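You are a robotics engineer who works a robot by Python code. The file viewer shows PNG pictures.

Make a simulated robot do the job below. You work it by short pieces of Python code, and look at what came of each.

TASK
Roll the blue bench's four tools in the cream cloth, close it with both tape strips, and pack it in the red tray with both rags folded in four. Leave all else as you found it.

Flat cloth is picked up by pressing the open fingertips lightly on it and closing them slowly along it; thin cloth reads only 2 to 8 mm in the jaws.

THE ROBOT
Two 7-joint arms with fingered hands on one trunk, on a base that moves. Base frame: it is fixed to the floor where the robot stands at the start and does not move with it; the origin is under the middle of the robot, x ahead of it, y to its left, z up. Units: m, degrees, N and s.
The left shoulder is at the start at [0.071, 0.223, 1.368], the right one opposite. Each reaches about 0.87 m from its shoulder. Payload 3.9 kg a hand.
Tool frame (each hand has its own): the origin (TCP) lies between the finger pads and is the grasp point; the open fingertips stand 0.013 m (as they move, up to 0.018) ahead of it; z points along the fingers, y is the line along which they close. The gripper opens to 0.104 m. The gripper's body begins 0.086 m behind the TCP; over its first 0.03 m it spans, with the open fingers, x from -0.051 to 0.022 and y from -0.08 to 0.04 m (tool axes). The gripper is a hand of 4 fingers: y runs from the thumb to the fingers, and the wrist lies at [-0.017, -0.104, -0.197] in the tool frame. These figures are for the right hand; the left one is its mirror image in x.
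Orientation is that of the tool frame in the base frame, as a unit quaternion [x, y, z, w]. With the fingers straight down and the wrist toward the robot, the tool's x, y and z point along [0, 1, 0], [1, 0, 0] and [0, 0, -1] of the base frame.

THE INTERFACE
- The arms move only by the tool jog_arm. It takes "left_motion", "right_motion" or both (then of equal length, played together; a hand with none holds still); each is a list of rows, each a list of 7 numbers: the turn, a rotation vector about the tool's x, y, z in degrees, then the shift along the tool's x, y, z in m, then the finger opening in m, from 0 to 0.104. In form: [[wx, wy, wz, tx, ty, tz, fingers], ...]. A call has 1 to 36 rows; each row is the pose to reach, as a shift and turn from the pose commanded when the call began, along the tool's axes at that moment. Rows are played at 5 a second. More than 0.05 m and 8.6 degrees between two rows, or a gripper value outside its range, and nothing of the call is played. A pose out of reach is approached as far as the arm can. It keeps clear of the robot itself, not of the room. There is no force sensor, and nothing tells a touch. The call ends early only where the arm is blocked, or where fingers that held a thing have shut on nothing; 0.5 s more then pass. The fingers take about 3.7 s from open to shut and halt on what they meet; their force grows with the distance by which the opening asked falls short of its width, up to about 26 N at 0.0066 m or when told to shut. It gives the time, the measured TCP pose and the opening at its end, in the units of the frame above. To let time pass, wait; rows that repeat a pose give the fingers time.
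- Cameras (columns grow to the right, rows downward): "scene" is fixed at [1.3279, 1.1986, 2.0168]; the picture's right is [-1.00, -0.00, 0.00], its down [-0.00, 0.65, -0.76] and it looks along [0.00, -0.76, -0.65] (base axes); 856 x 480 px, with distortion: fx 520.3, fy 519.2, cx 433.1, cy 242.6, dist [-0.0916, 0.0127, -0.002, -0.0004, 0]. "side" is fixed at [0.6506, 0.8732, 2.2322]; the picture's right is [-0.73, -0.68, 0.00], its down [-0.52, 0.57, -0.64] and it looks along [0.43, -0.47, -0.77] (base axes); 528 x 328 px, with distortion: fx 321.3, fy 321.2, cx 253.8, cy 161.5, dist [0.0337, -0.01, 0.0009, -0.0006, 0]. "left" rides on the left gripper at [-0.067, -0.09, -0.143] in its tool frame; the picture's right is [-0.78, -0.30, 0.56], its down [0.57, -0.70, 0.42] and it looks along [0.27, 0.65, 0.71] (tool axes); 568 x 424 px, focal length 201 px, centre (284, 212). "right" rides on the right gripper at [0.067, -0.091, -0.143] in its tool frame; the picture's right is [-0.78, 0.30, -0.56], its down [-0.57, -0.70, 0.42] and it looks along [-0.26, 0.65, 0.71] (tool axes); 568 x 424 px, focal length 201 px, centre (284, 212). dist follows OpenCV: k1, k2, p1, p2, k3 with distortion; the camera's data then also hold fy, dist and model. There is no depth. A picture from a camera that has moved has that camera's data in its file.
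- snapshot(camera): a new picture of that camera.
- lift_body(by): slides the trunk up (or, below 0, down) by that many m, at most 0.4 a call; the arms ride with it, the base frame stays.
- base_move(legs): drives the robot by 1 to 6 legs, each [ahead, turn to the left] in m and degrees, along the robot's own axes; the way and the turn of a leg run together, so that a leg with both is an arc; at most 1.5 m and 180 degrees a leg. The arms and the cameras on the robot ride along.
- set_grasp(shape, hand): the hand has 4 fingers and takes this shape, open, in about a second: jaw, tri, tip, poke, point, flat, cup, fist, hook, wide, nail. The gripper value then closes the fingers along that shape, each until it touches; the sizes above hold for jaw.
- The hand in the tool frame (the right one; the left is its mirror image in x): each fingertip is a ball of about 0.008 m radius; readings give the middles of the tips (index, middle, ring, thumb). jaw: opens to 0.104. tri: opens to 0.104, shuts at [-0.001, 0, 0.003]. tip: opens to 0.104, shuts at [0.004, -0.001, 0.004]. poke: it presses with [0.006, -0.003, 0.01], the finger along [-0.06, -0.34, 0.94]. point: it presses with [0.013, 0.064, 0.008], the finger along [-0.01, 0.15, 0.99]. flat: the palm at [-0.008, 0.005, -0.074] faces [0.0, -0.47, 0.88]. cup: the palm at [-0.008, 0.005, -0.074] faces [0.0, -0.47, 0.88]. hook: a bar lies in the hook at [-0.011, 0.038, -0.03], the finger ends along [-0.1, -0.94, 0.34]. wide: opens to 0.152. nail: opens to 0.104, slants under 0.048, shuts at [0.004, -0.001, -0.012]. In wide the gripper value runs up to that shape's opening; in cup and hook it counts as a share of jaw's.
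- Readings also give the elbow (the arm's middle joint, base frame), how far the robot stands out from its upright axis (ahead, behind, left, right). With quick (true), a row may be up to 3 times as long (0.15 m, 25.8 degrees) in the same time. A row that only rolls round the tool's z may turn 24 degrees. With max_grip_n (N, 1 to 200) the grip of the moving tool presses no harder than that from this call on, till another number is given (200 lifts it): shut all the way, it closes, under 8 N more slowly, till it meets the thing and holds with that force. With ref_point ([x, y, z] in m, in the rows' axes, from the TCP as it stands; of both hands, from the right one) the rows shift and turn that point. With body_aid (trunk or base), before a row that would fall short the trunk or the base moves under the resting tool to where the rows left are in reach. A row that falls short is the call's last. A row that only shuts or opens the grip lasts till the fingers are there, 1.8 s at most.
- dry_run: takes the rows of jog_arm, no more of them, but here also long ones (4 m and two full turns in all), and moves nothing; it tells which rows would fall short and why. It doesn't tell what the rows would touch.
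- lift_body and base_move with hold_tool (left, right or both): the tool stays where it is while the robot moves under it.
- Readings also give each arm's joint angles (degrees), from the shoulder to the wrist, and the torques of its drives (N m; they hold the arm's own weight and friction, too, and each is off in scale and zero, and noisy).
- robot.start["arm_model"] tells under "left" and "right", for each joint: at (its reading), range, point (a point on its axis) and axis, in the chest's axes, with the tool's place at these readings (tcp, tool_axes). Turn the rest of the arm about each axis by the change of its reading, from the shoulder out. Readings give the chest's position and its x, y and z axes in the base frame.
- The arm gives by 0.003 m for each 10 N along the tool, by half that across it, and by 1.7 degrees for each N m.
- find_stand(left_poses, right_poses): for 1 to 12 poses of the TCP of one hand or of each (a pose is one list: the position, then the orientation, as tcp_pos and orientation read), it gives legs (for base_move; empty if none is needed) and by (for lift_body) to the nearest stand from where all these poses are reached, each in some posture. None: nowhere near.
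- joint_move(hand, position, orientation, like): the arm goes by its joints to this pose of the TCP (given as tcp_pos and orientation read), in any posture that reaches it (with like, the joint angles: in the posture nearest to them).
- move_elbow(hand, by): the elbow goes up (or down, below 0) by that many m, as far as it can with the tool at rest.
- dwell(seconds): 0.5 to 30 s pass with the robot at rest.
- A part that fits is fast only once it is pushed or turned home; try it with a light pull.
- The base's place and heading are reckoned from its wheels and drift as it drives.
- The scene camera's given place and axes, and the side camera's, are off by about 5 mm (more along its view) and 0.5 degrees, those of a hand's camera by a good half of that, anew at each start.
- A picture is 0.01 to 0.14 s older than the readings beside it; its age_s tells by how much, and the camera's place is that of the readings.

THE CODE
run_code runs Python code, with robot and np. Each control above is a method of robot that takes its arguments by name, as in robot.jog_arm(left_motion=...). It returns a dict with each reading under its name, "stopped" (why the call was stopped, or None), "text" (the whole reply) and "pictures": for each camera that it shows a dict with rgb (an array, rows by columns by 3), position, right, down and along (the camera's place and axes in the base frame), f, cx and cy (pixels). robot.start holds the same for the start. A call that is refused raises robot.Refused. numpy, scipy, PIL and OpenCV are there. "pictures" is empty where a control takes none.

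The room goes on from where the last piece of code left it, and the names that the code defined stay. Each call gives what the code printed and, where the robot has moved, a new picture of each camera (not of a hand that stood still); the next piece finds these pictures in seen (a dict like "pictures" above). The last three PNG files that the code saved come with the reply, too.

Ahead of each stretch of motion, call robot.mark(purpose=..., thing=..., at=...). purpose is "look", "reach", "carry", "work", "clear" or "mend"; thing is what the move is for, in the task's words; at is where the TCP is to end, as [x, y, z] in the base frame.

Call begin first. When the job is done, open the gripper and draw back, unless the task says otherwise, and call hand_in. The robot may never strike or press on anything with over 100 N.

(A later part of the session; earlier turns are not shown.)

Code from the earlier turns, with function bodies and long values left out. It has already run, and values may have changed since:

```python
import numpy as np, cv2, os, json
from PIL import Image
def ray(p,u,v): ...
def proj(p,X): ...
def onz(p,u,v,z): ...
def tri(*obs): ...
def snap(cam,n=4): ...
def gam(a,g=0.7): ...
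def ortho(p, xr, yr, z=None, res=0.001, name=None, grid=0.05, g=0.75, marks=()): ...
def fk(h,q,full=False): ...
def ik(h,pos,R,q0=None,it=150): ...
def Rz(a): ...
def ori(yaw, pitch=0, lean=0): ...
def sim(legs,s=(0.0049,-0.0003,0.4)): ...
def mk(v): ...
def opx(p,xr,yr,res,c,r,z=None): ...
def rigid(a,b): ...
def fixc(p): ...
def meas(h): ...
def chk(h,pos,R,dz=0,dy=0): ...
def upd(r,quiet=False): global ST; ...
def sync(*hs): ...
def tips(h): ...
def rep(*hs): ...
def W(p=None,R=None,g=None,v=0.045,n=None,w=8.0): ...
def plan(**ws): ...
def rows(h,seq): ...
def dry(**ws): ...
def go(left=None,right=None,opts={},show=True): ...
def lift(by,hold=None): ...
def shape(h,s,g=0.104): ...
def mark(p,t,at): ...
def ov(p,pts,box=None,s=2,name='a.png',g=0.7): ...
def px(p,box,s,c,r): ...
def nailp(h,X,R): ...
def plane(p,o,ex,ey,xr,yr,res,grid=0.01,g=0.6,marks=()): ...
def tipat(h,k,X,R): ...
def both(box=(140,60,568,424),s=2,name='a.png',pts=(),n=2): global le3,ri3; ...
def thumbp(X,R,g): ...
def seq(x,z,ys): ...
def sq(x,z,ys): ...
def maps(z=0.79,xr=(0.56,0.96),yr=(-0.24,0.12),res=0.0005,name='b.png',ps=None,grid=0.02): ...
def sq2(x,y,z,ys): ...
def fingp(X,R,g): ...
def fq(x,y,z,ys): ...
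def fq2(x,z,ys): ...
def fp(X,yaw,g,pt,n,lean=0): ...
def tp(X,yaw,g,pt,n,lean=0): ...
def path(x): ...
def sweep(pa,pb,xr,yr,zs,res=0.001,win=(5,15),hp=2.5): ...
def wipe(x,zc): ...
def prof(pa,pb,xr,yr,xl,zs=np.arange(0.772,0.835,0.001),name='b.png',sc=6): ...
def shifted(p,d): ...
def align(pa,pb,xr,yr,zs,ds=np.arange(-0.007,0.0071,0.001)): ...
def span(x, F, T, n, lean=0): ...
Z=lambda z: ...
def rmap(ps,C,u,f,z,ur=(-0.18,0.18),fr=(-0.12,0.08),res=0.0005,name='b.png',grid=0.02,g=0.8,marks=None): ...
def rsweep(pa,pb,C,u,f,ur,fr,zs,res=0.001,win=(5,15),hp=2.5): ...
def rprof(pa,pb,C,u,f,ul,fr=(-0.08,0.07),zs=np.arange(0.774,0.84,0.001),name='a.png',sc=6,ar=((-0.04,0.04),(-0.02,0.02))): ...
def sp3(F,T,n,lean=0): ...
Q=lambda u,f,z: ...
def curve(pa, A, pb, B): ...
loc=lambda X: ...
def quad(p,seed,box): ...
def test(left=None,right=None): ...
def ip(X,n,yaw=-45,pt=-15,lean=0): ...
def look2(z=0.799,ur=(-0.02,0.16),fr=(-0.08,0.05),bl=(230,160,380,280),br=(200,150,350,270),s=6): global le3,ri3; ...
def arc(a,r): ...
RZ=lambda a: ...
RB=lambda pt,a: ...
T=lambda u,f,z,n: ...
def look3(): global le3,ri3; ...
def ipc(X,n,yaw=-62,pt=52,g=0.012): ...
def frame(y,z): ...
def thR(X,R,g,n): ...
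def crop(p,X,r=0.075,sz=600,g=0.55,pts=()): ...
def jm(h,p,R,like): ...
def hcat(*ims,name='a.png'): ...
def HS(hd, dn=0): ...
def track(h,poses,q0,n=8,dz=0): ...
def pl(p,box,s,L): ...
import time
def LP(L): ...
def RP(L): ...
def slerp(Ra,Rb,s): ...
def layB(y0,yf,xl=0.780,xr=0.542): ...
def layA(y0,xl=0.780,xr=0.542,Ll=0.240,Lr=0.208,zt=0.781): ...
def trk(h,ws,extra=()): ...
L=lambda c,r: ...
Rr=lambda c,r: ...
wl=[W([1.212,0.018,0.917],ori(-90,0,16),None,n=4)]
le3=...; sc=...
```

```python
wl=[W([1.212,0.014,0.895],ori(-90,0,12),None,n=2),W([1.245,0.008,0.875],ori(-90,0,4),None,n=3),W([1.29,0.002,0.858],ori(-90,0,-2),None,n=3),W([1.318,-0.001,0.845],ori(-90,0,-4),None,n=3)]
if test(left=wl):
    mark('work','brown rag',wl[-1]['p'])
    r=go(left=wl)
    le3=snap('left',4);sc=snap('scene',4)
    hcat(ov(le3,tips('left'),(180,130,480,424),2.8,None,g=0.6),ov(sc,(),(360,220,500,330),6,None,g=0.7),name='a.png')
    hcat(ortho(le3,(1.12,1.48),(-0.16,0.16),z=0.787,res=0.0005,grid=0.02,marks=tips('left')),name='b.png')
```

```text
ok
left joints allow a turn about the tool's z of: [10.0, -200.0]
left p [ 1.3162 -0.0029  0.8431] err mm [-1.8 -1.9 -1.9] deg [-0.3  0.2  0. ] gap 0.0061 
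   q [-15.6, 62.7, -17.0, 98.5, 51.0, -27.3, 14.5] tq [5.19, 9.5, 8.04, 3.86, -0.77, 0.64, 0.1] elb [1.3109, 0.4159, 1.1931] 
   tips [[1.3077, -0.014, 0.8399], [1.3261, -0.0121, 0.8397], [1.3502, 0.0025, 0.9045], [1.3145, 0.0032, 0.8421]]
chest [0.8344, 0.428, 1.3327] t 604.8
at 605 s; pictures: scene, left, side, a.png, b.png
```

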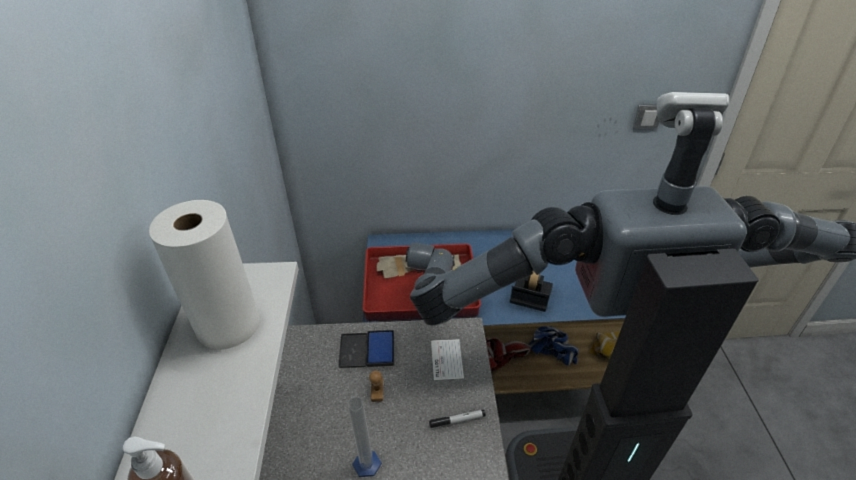

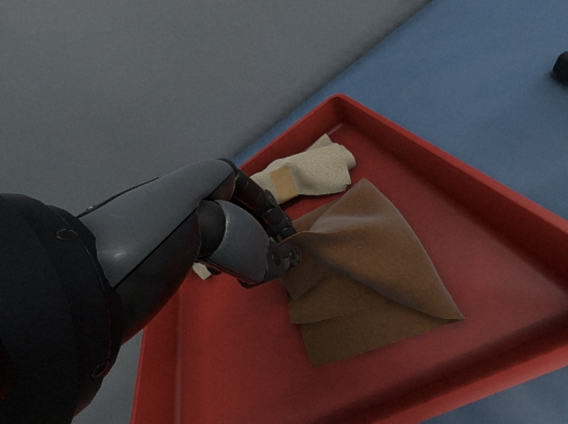

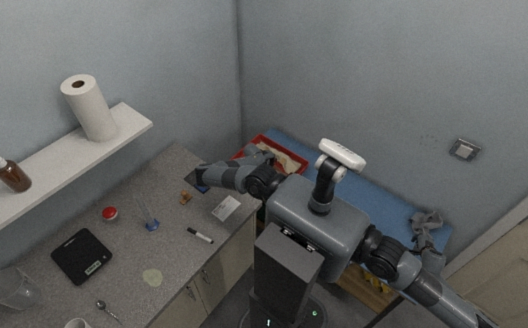

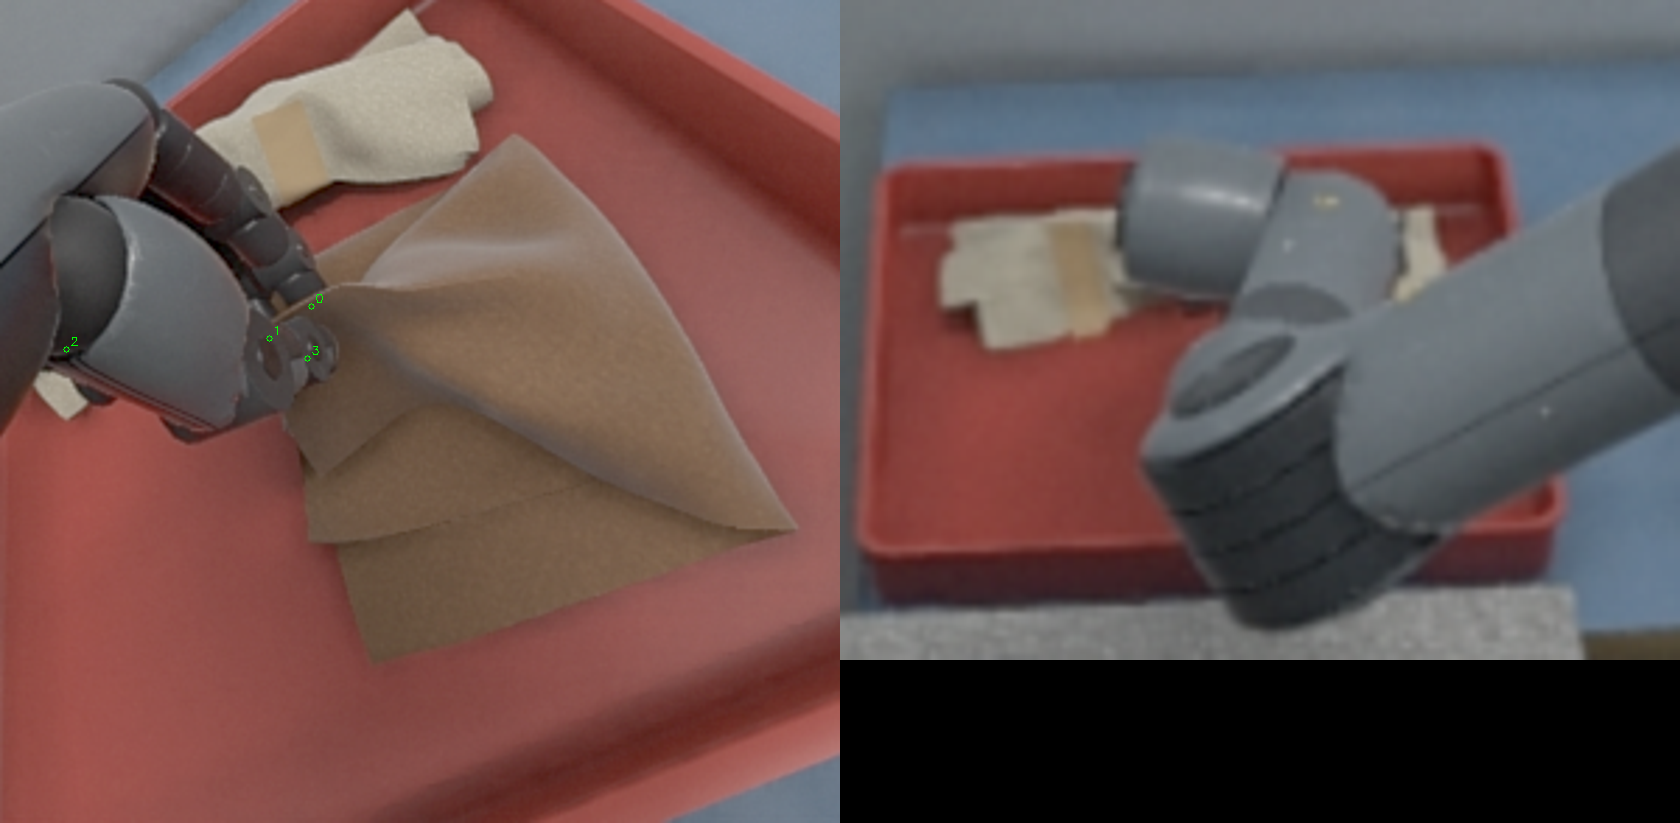

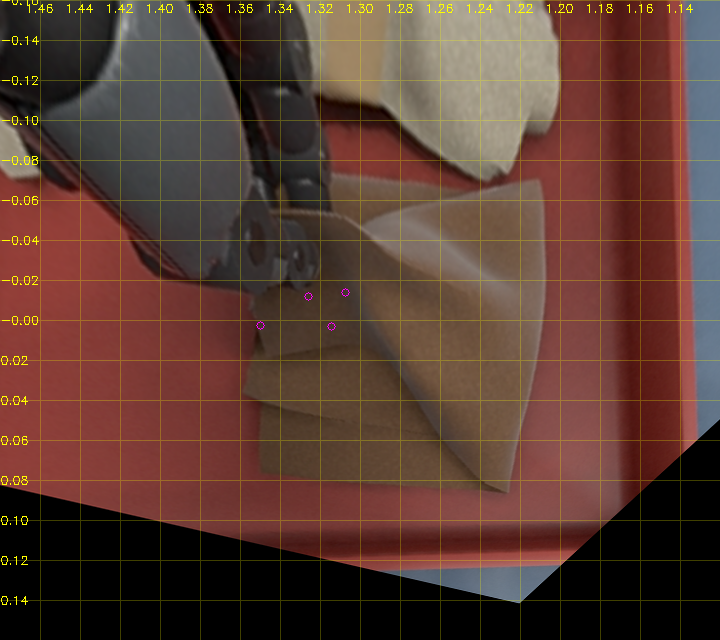

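```python
wl=[W([1.321,-0.006,0.826],ori(-90,-4,-4),None,n=4)]
mark('work','brown rag',wl[-1]['p'])
r=go(left=wl)
le3=snap('left',4)
hcat(ov(le3,tips('left'),(220,170,480,400),3.6,None,g=0.6),ortho(le3,(1.16,1.44),(-0.14,0.14),z=0.787,res=0.0004,grid=0.02,marks=tips('left')),name='a.png')
```

```text
left joints allow a turn about the tool's z of: [10.0, -180.0]
left p [ 1.3194 -0.0077  0.8245] err mm [-1.6 -1.7 -1.5] deg [-0.4  0.  -0.1] gap 0.0061 
   q [-10.0, 62.1, -21.1, 93.8, 54.4, -30.3, 11.8] tq [6.01, 9.99, 7.77, 3.45, -0.72, 0.74, 0.04] elb [1.31, 0.3951, 1.1872] 
   tips [[1.3109, -0.0185, 0.8205], [1.3292, -0.0167, 0.8205], [1.3532, -0.0067, 0.8863], [1.3178, -0.0015, 0.8239]]
chest [0.8341, 0.4281, 1.3327] t 606.2
at 606 s; pictures: scene, left, side, a.png
```

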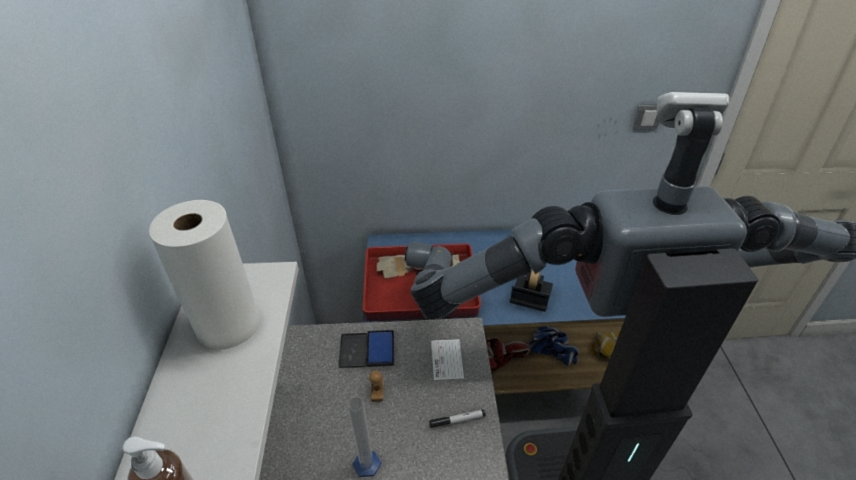

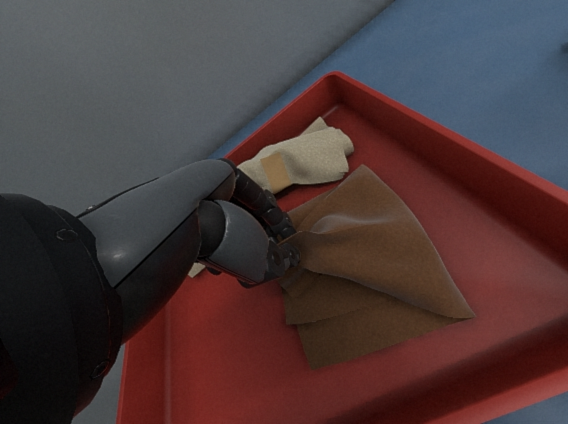

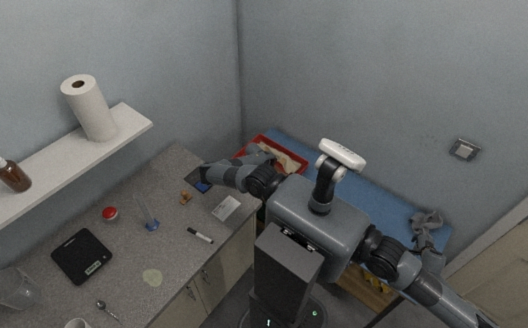

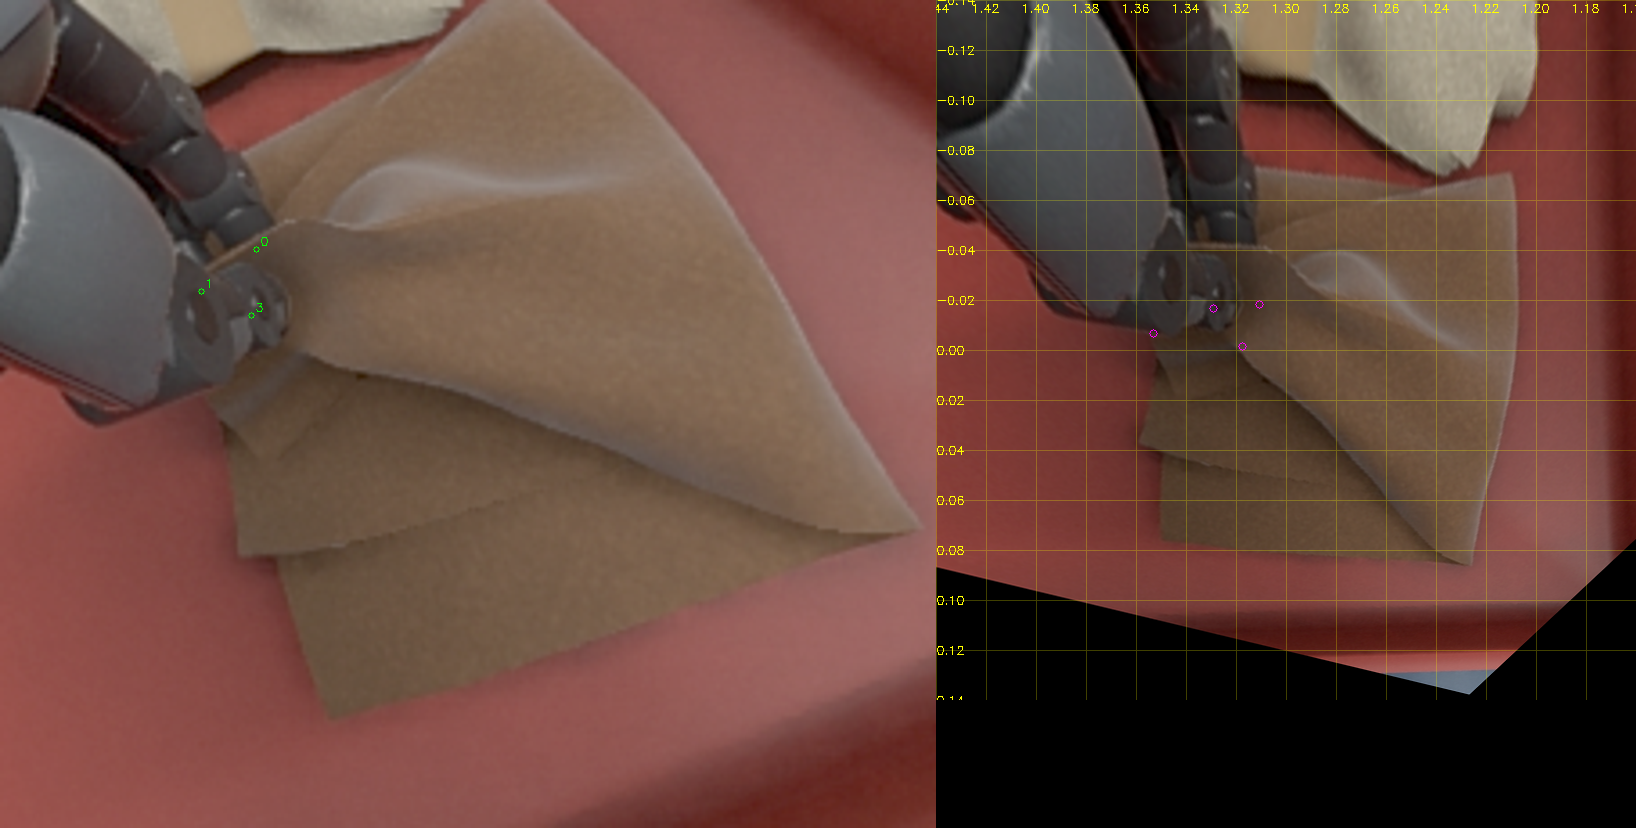

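```python
wl=[W([1.317,-0.004,0.848],ori(-90,-4,-4),None,n=2),W([1.312,0.02,0.864],ori(-87,-8,-4),None,n=2),W([1.314,0.052,0.859],ori(-84,-12,-4),None,n=3)]
if test(left=wl):
    mark('mend','brown rag',wl[-1]['p'])
    r=go(left=wl)
    le3=snap('left',4)
    hcat(ov(le3,tips('left'),(220,150,480,400),3.3,None,g=0.6),ortho(le3,(1.16,1.44),(-0.14,0.14),z=0.787,res=0.0004,grid=0.02,marks=tips('left')),name='a.png')
```

```text
ok
left joints allow a turn about the tool's z of: [180.0, -110.0]
left p [1.3119 0.0505 0.8571] err mm [-2.1 -1.5 -1.9] deg [-0.4 -0.2  0.1] gap 0.0058 
   q [-21.6, 68.2, -13.6, 106.8, 50.8, -39.5, 24.9] tq [4.33, 9.55, 8.18, 3.33, -0.69, 0.57, -0.01] elb [1.3221, 0.4318, 1.2231] 
   tips [[1.3044, 0.0396, 0.8516], [1.3225, 0.0431, 0.8519], [1.3462, 0.0462, 0.9185], [1.309, 0.0563, 0.8569]]
chest [0.834, 0.4284, 1.3327] t 608.1
at 608 s; pictures: scene, left, side, a.png
```

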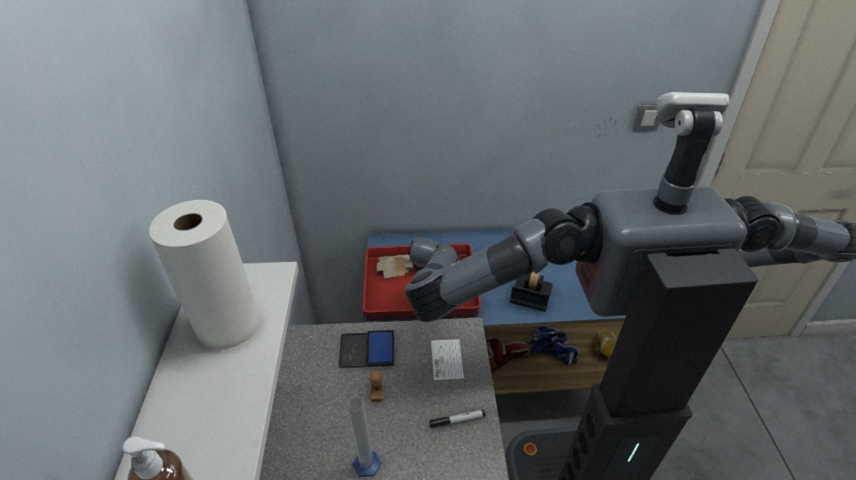

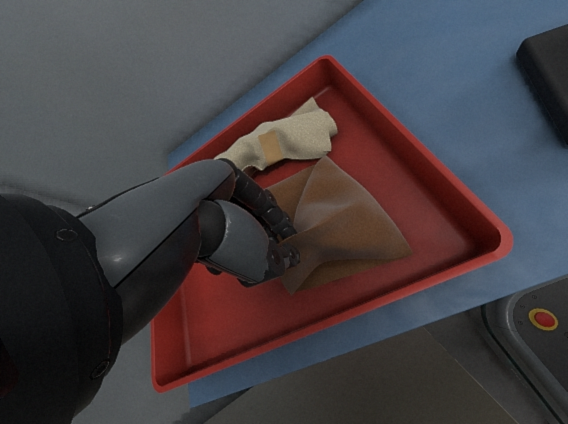

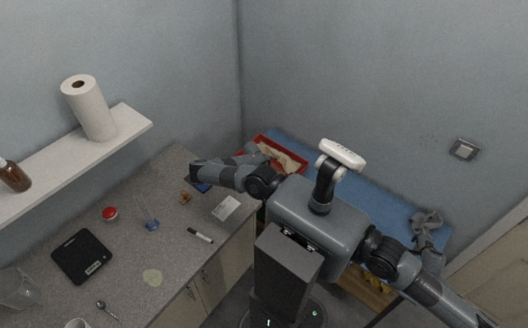

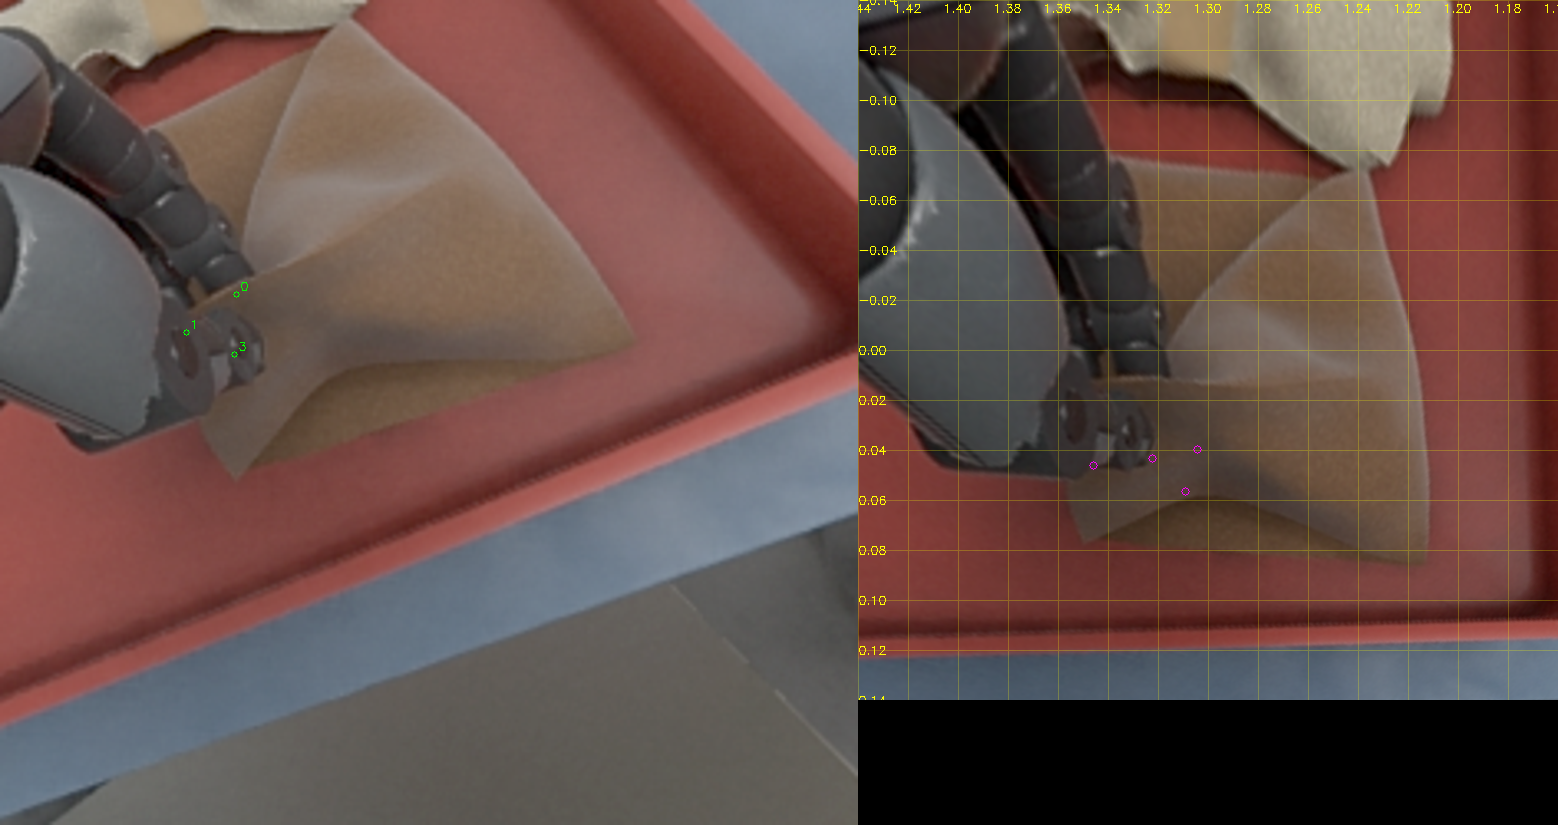

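```python
wl=[W([1.318,0.050,0.842],ori(-86,-8,-4),None,n=2),W([1.321,0.031,0.832],ori(-88,4,-4),None,n=3),W([1.323,0.016,0.818],ori(-90,14,-4),None,n=3),W([1.324,0.011,0.805],ori(-90,14,-3),None,n=2)]
if test(left=wl):
    mark('work','brown rag',wl[-1]['p'])
    r=go(left=wl)
    le3=snap('left',4);sc=snap('scene',4)
    hcat(ov(le3,tips('left'),(220,150,500,400),3.3,None,g=0.6),ortho(le3,(1.16,1.44),(-0.14,0.14),z=0.789,res=0.0004,grid=0.02,marks=tips('left')),name='a.png')
    hcat(ov(sc,(),(360,220,500,330),6,None,g=0.7),name='b.png')
```

```text
ok
left joints allow a turn about the tool's z of: [290.0, -70.0]
left p [1.3211 0.0091 0.8042] err mm [-2.9 -1.9 -0.8] deg [-0.2  0.5  0. ] gap 0.0054 
   q [-20.6, 53.7, -17.1, 91.2, 42.2, -6.3, 11.7] tq [2.79, 9.21, 6.89, 3.69, -0.67, 0.52, 0.02] elb [1.2831, 0.4451, 1.161] 
   tips [[1.3131, -0.0032, 0.8037], [1.3312, -0.0005, 0.8032], [1.3541, 0.0297, 0.8629], [1.3189, 0.0139, 0.8017]]
chest [0.8339, 0.4283, 1.3328] t 610.6
at 611 s; pictures: scene, left, side, a.png, b.png
```

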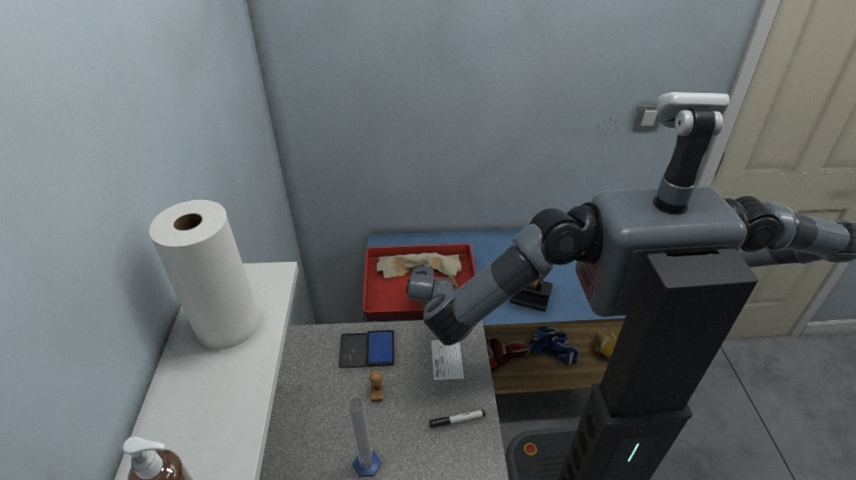

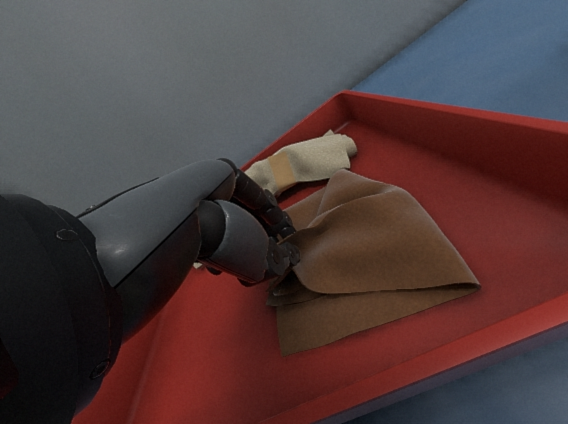

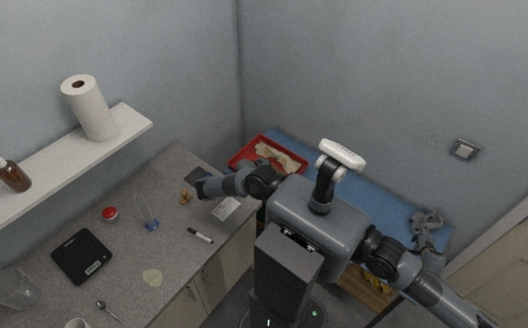

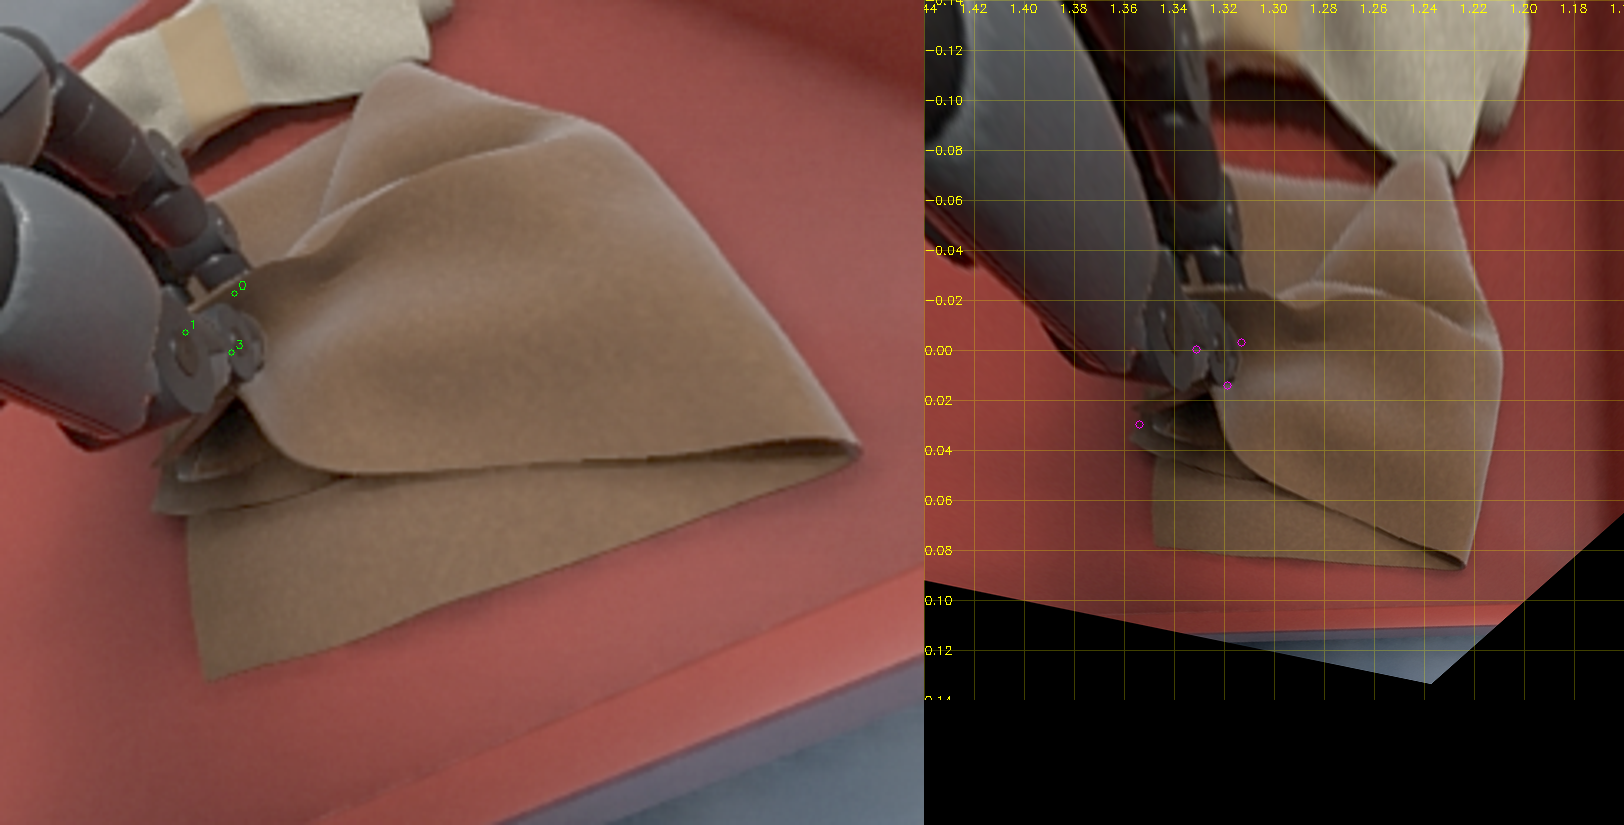

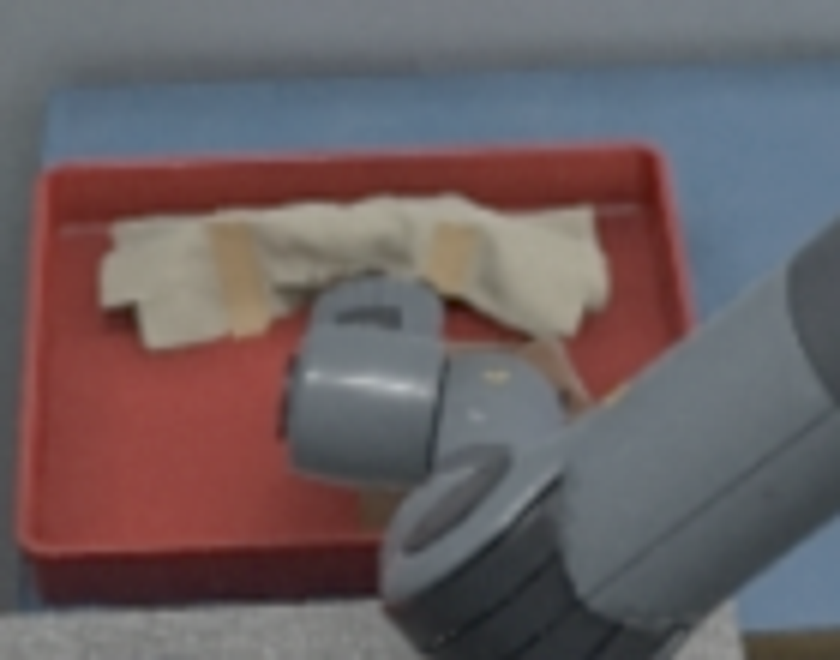

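```python
def camfrom(h,p,R,ref):
    p0,R0=meas(h);d=dict(ref)
    T=R@R0.T
    d['position']=np.array(p)+T@(np.array(ref['position'])-p0)
    for k in('right','down','along'): d[k]=T@np.array(ref[k])
    return d
ri3=snap('right',1)
pA=np.array([0.7825,-0.0655,0.8454]);RA=ori(-81,0,0)
lA=camfrom('left',pA,RA,le3)
X=tri(px(lA,(140,60,568,424),1.9,284,447),px(ri3,(0,60,428,424),1.9,862-813,118));print(X,RA.T@(X[0]-pA))
X=tri(px(lA,(140,60,568,424),1.9,262,421),px(ri3,(0,60,428,424),1.9,873-813,79));print(X,RA.T@(X[0]-pA))
le3=snap('left',8)
hcat(ov(le3,(),(240,210,340,330),8,None,g=0.45),name='a.png')
print(le3['position'])
```

```text
(array([ 0.8112, -0.0413,  0.8037]), [0.0007, 0.0007]) [ 0.0321 -0.0194  0.0417]
(array([ 0.8062, -0.0488,  0.829 ]), [0.0011, 0.0011]) [ 0.026  -0.0128  0.0164]
[1.2609 0.1325 0.9252]
at 611 s; pictures: a.png
```

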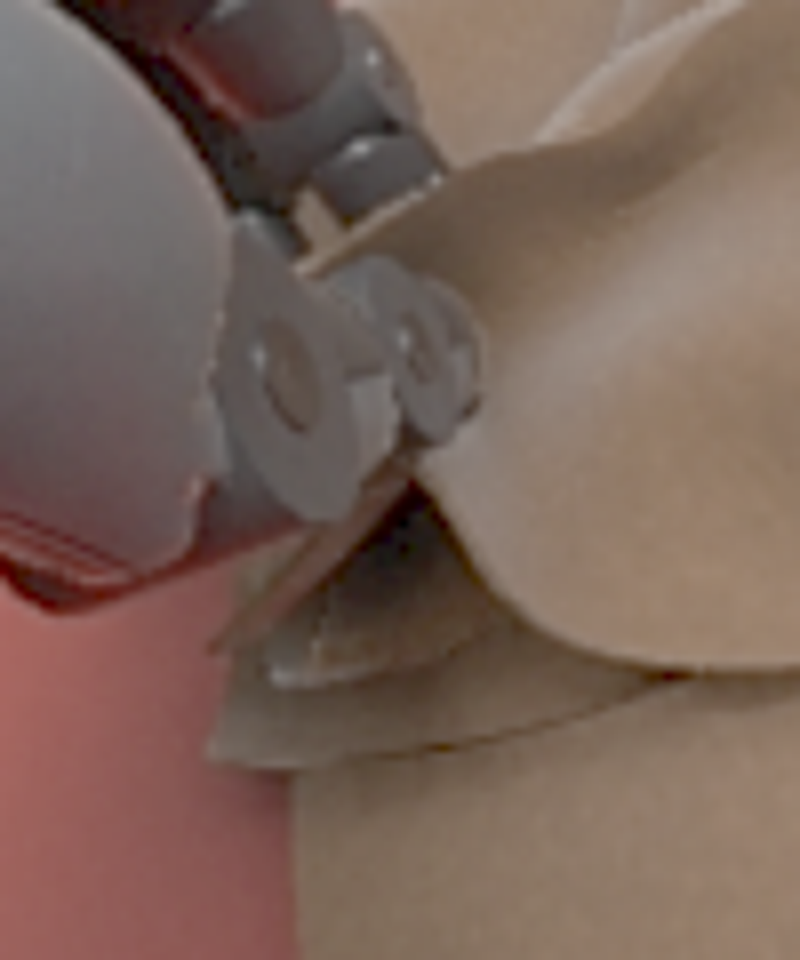

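```python
wl=[W([1.316,0.004,0.835],ori(-90,4,-3),None,n=3),W([1.308,-0.02,0.858],ori(-98,-14,-3),None,n=3),W([1.305,-0.05,0.852],ori(-106,-32,-3),None,n=3)]
ex=[W([1.308,-0.048,0.836],ori(-106,-34,-3),n=2),W([1.315,-0.022,0.822],ori(-98,-34,-3),n=3),W([1.32,-0.01,0.805],ori(-92,-22,-3),n=3)]
trk('left',wl,ex)
if test(left=wl+ex):
    mark('mend','brown rag',wl[-1]['p'])
    r=go(left=wl)
    le3=snap('left',4);sc=snap('scene',4)
    hcat(ov(le3,tips('left'),(220,120,500,400),3,None,g=0.6),ortho(le3,(1.16,1.44),(-0.14,0.14),z=0.789,res=0.0004,grid=0.02,marks=tips('left')),name='a.png')
    hcat(ov(sc,(),(360,220,500,330),6,None,g=0.7),name='b.png')
```

```text
([-21.0, 54.0, -17.0, 91.0, 42.0, -6.0, 12.0], np.float64(0.0), 6, [1.28, 0.44, 1.16])
([-19.0, 60.0, -16.0, 98.0, 44.0, -22.0, 17.0], np.float64(0.0), 8, [1.3, 0.43, 1.19])
([2.0, 69.0, -28.0, 95.0, 66.0, -44.0, 5.0], np.float64(0.0), 24, [1.33, 0.35, 1.22])
([25.0, 59.0, -40.0, 75.0, 70.0, -67.0, -8.0], np.float64(0.0), 47, [1.29, 0.26, 1.2])
([27.0, 56.0, -42.0, 70.0, 70.0, -67.0, -9.0], np.float64(0.0), 67, [1.28, 0.24, 1.19])
([21.0, 58.0, -40.0, 73.0, 69.0, -64.0, -2.0], np.float64(0.0), 64, [1.29, 0.27, 1.19])
([9.0, 62.0, -35.0, 82.0, 65.0, -48.0, 7.0], np.float64(0.0), 48, [1.31, 0.32, 1.19])
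ok
left joints allow a turn about the tool's z of: [40.0, -130.0]
left p [ 1.3025 -0.0519  0.8509] err mm [-2.5 -1.9 -1.1] deg [-0.2  0.1  0. ] gap 0.0054 
   q [25.0, 58.6, -40.5, 74.6, 70.0, -66.4, -7.4] tq [12.24, 10.28, 7.59, 2.61, -0.61, 0.03, -0.05] elb [1.293, 0.2549, 1.1968] 
   tips [[1.2921, -0.0567, 0.8428], [1.3113, -0.0605, 0.8439], [1.3255, -0.0891, 0.9061], [1.3027, -0.0454, 0.8524]]
chest [0.8335, 0.4277, 1.333] t 613.1
at 613 s; pictures: scene, left, side, a.png, b.png
```

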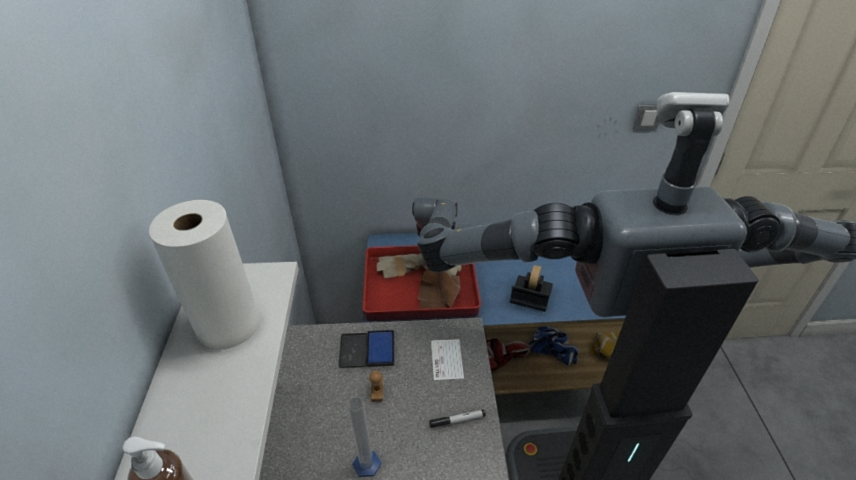

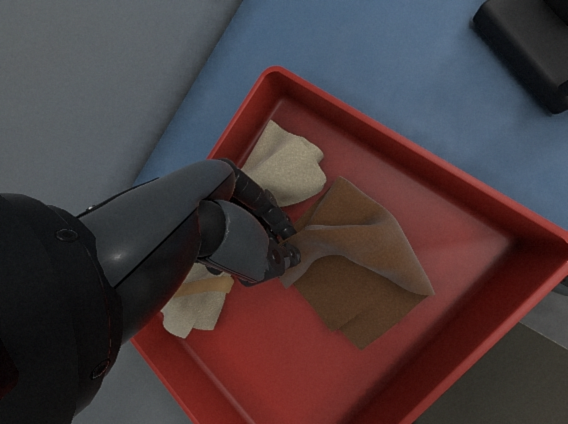

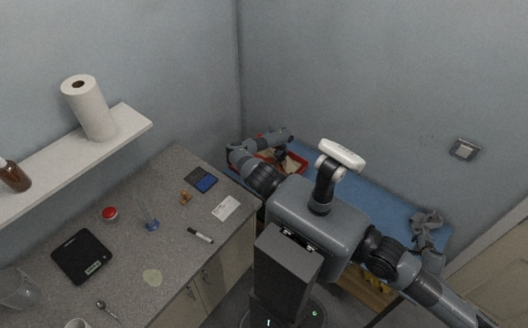

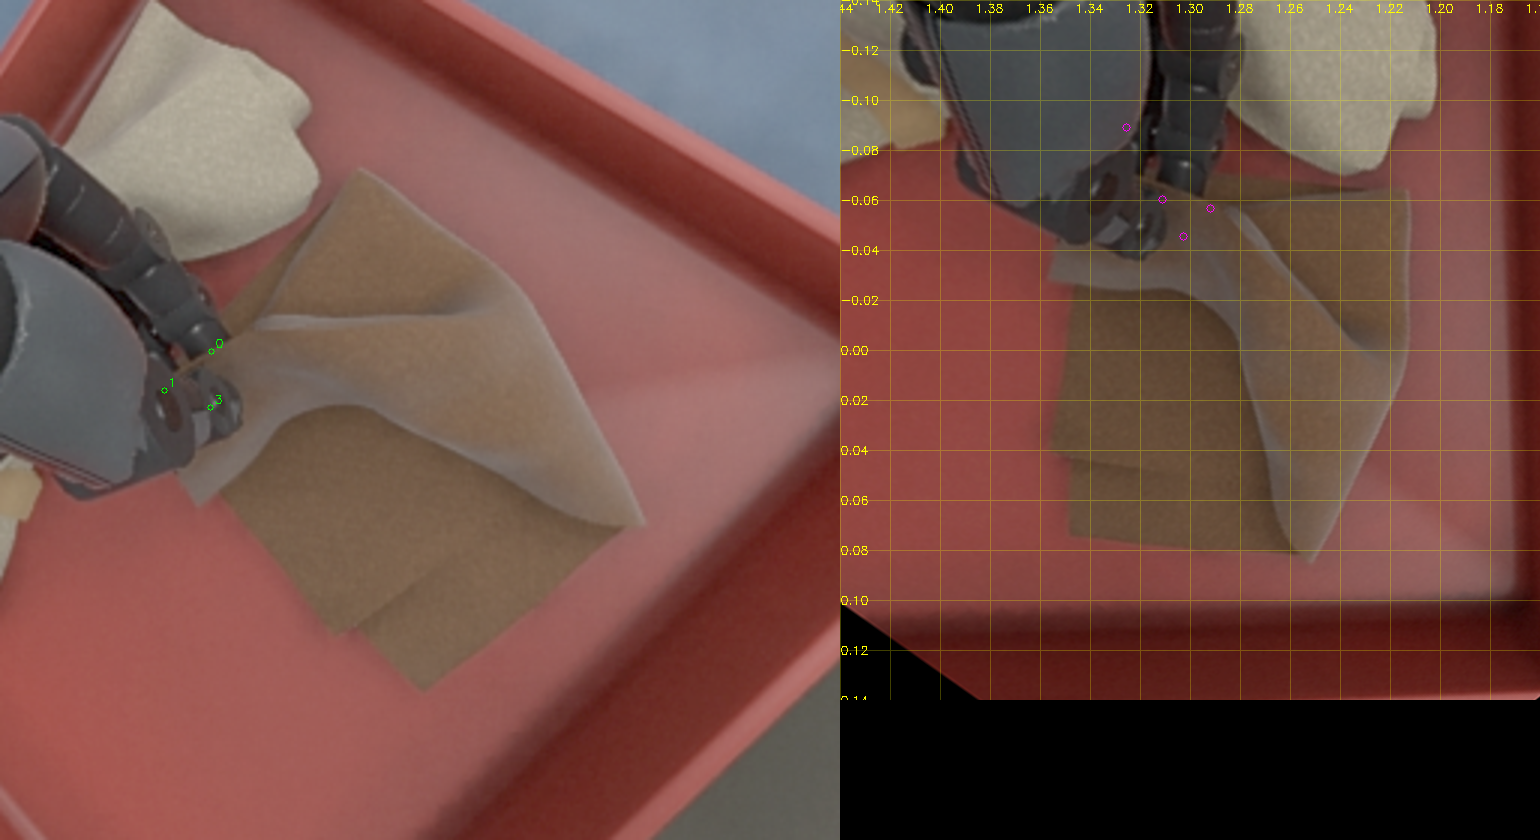

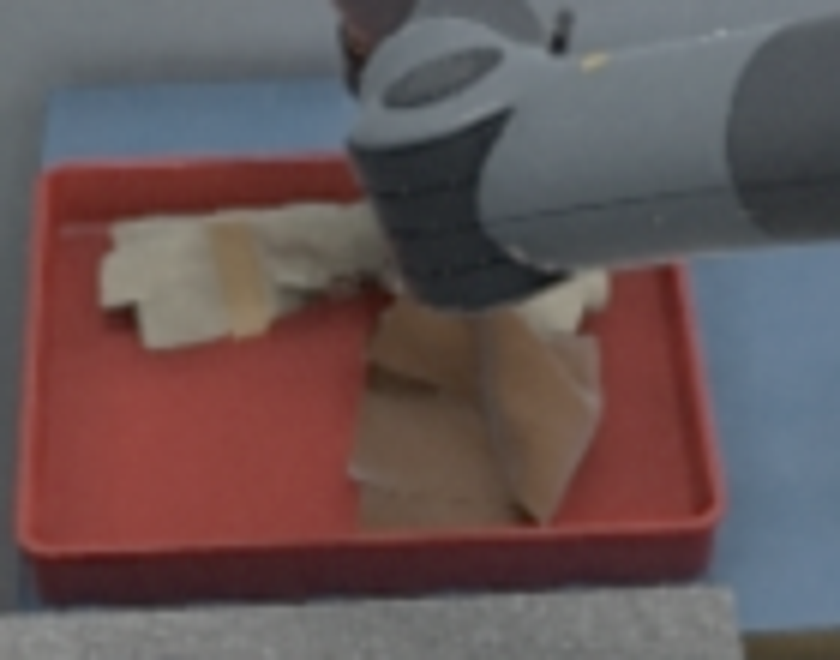

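```python
wl=[W([1.297,-0.053,0.869],ori(-106,-16,-3),None,n=3),W([1.297,-0.056,0.868],ori(-106,2,-3),None,n=3)]
if test(left=wl):
    mark('mend','brown rag',wl[-1]['p'])
    r=go(left=wl)
    le3=snap('left',4);sc=snap('scene',4)
    hcat(ov(le3,tips('left'),(220,120,500,400),3,None,g=0.6),ortho(le3,(1.16,1.44),(-0.14,0.14),z=0.789,res=0.0004,grid=0.02,marks=tips('left')),name='a.png')
    hcat(ov(sc,(),(360,220,500,330),6,None,g=0.7),name='b.png')
```

```text
ok
left joints allow a turn about the tool's z of: [130.0, 0.0]
left p [ 1.2949 -0.0572  0.8673] err mm [-2.1 -1.2 -0.7] deg [-0.4  0.2 -0. ] gap 0.005 
   q [-1.9, 66.6, -23.3, 94.0, 74.9, -30.1, -12.8] tq [7.71, 10.15, 8.54, 2.79, -0.51, 0.75, 0.03] elb [1.3221, 0.3619, 1.206] 
   tips [[1.2832, -0.0662, 0.8645], [1.3032, -0.0692, 0.8638], [1.3286, -0.0589, 0.9291], [1.2948, -0.0509, 0.865]]
chest [0.8341, 0.4284, 1.3329] t 615.0
at 615 s; pictures: scene, left, side, a.png, b.png
```

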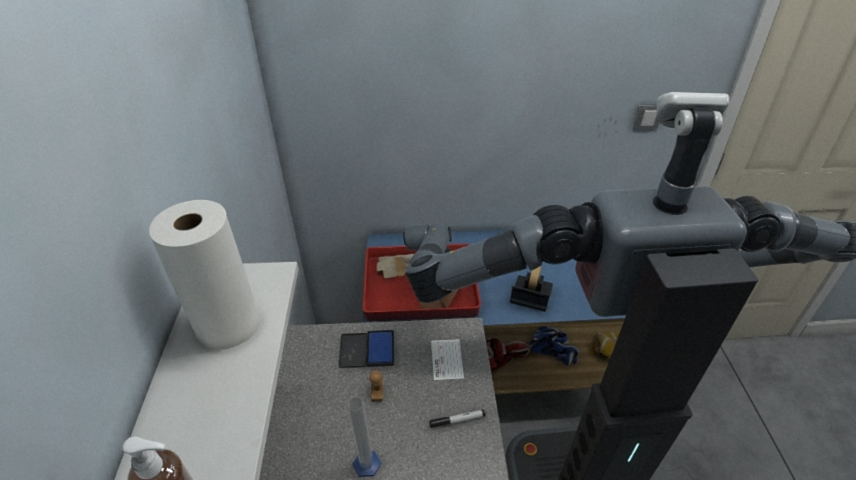

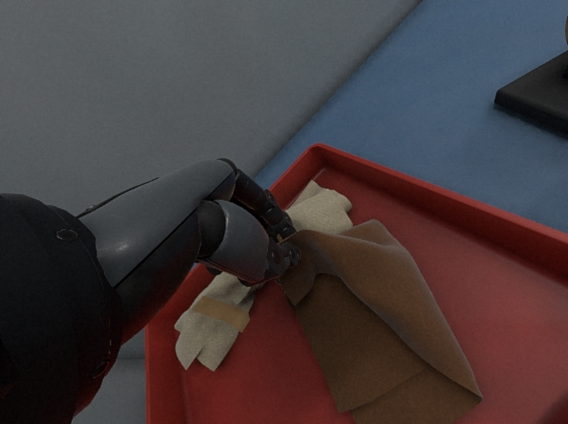

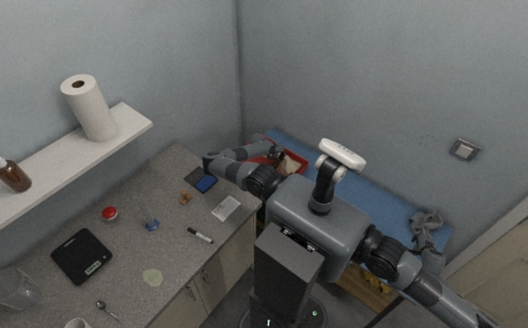

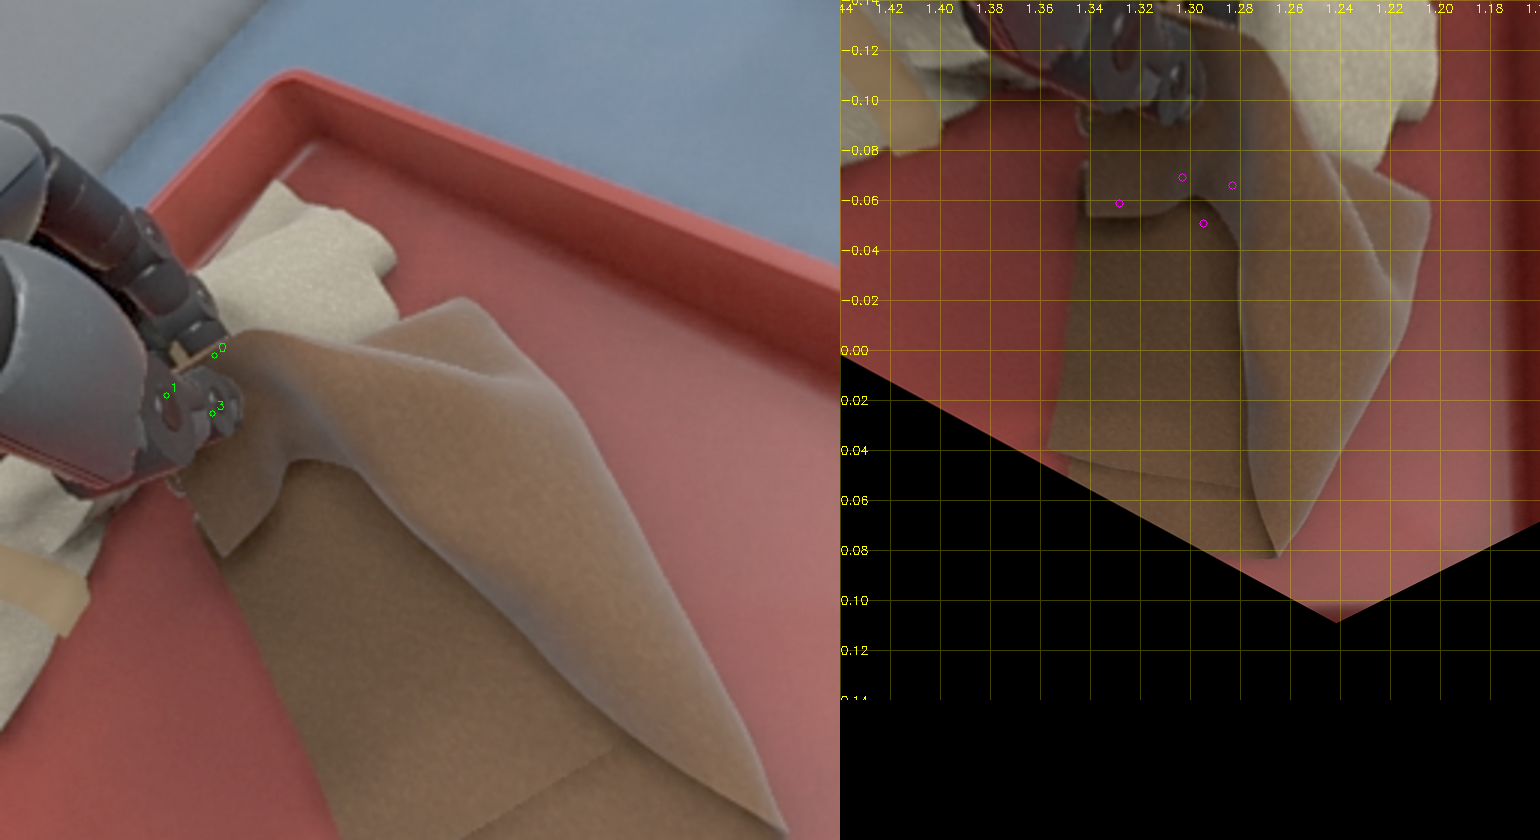

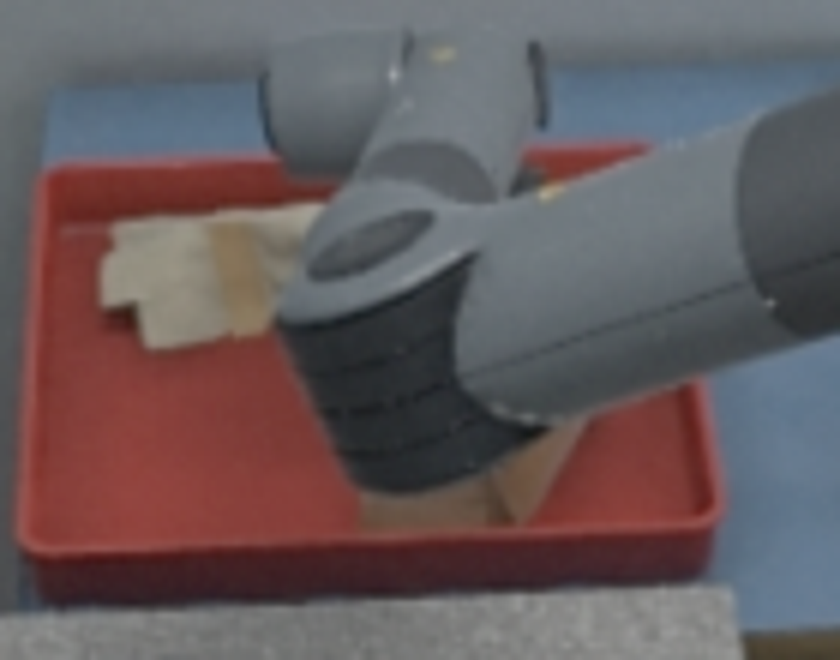

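```python
wl=[W([1.303,-0.055,0.849],ori(-104,2,-3),None,n=2),W([1.309,-0.038,0.837],ori(-100,-13,-3),None,n=3),W([1.315,-0.017,0.825],ori(-94,-28,-3),None,n=3),W([1.319,-0.004,0.813],ori(-88,-32,-3),None,n=3)]
if test(left=wl):
    mark('work','brown rag',wl[-1]['p'])
    r=go(left=wl)
    le3=snap('left',4);sc=snap('scene',4)
    hcat(ov(le3,tips('left'),(220,120,500,400),3,None,g=0.6),ortho(le3,(1.16,1.44),(-0.14,0.14),z=0.789,res=0.0004,grid=0.02,marks=tips('left')),name='a.png')
    hcat(ov(sc,(),(360,220,500,330),6,None,g=0.7),name='b.png')
```

```text
ok
left joints allow a turn about the tool's z of: [40.0, -110.0]
left p [ 1.317  -0.0055  0.8119] err mm [-2.  -1.5 -1.1] deg [-0.1  0.3  0.1] gap 0.005 
   q [14.6, 59.4, -36.1, 77.2, 66.3, -60.8, 8.6] tq [9.89, 10.07, 7.02, 2.48, -0.71, 0.28, 0.05] elb [1.2999, 0.2958, 1.184] 
   tips [[1.3088, -0.0138, 0.8038], [1.3273, -0.0101, 0.8044], [1.3507, -0.0337, 0.8669], [1.3152, 0.0007, 0.8134]]
chest [0.834, 0.4279, 1.3329] t 617.8
at 618 s; pictures: scene, left, side, a.png, b.png
```

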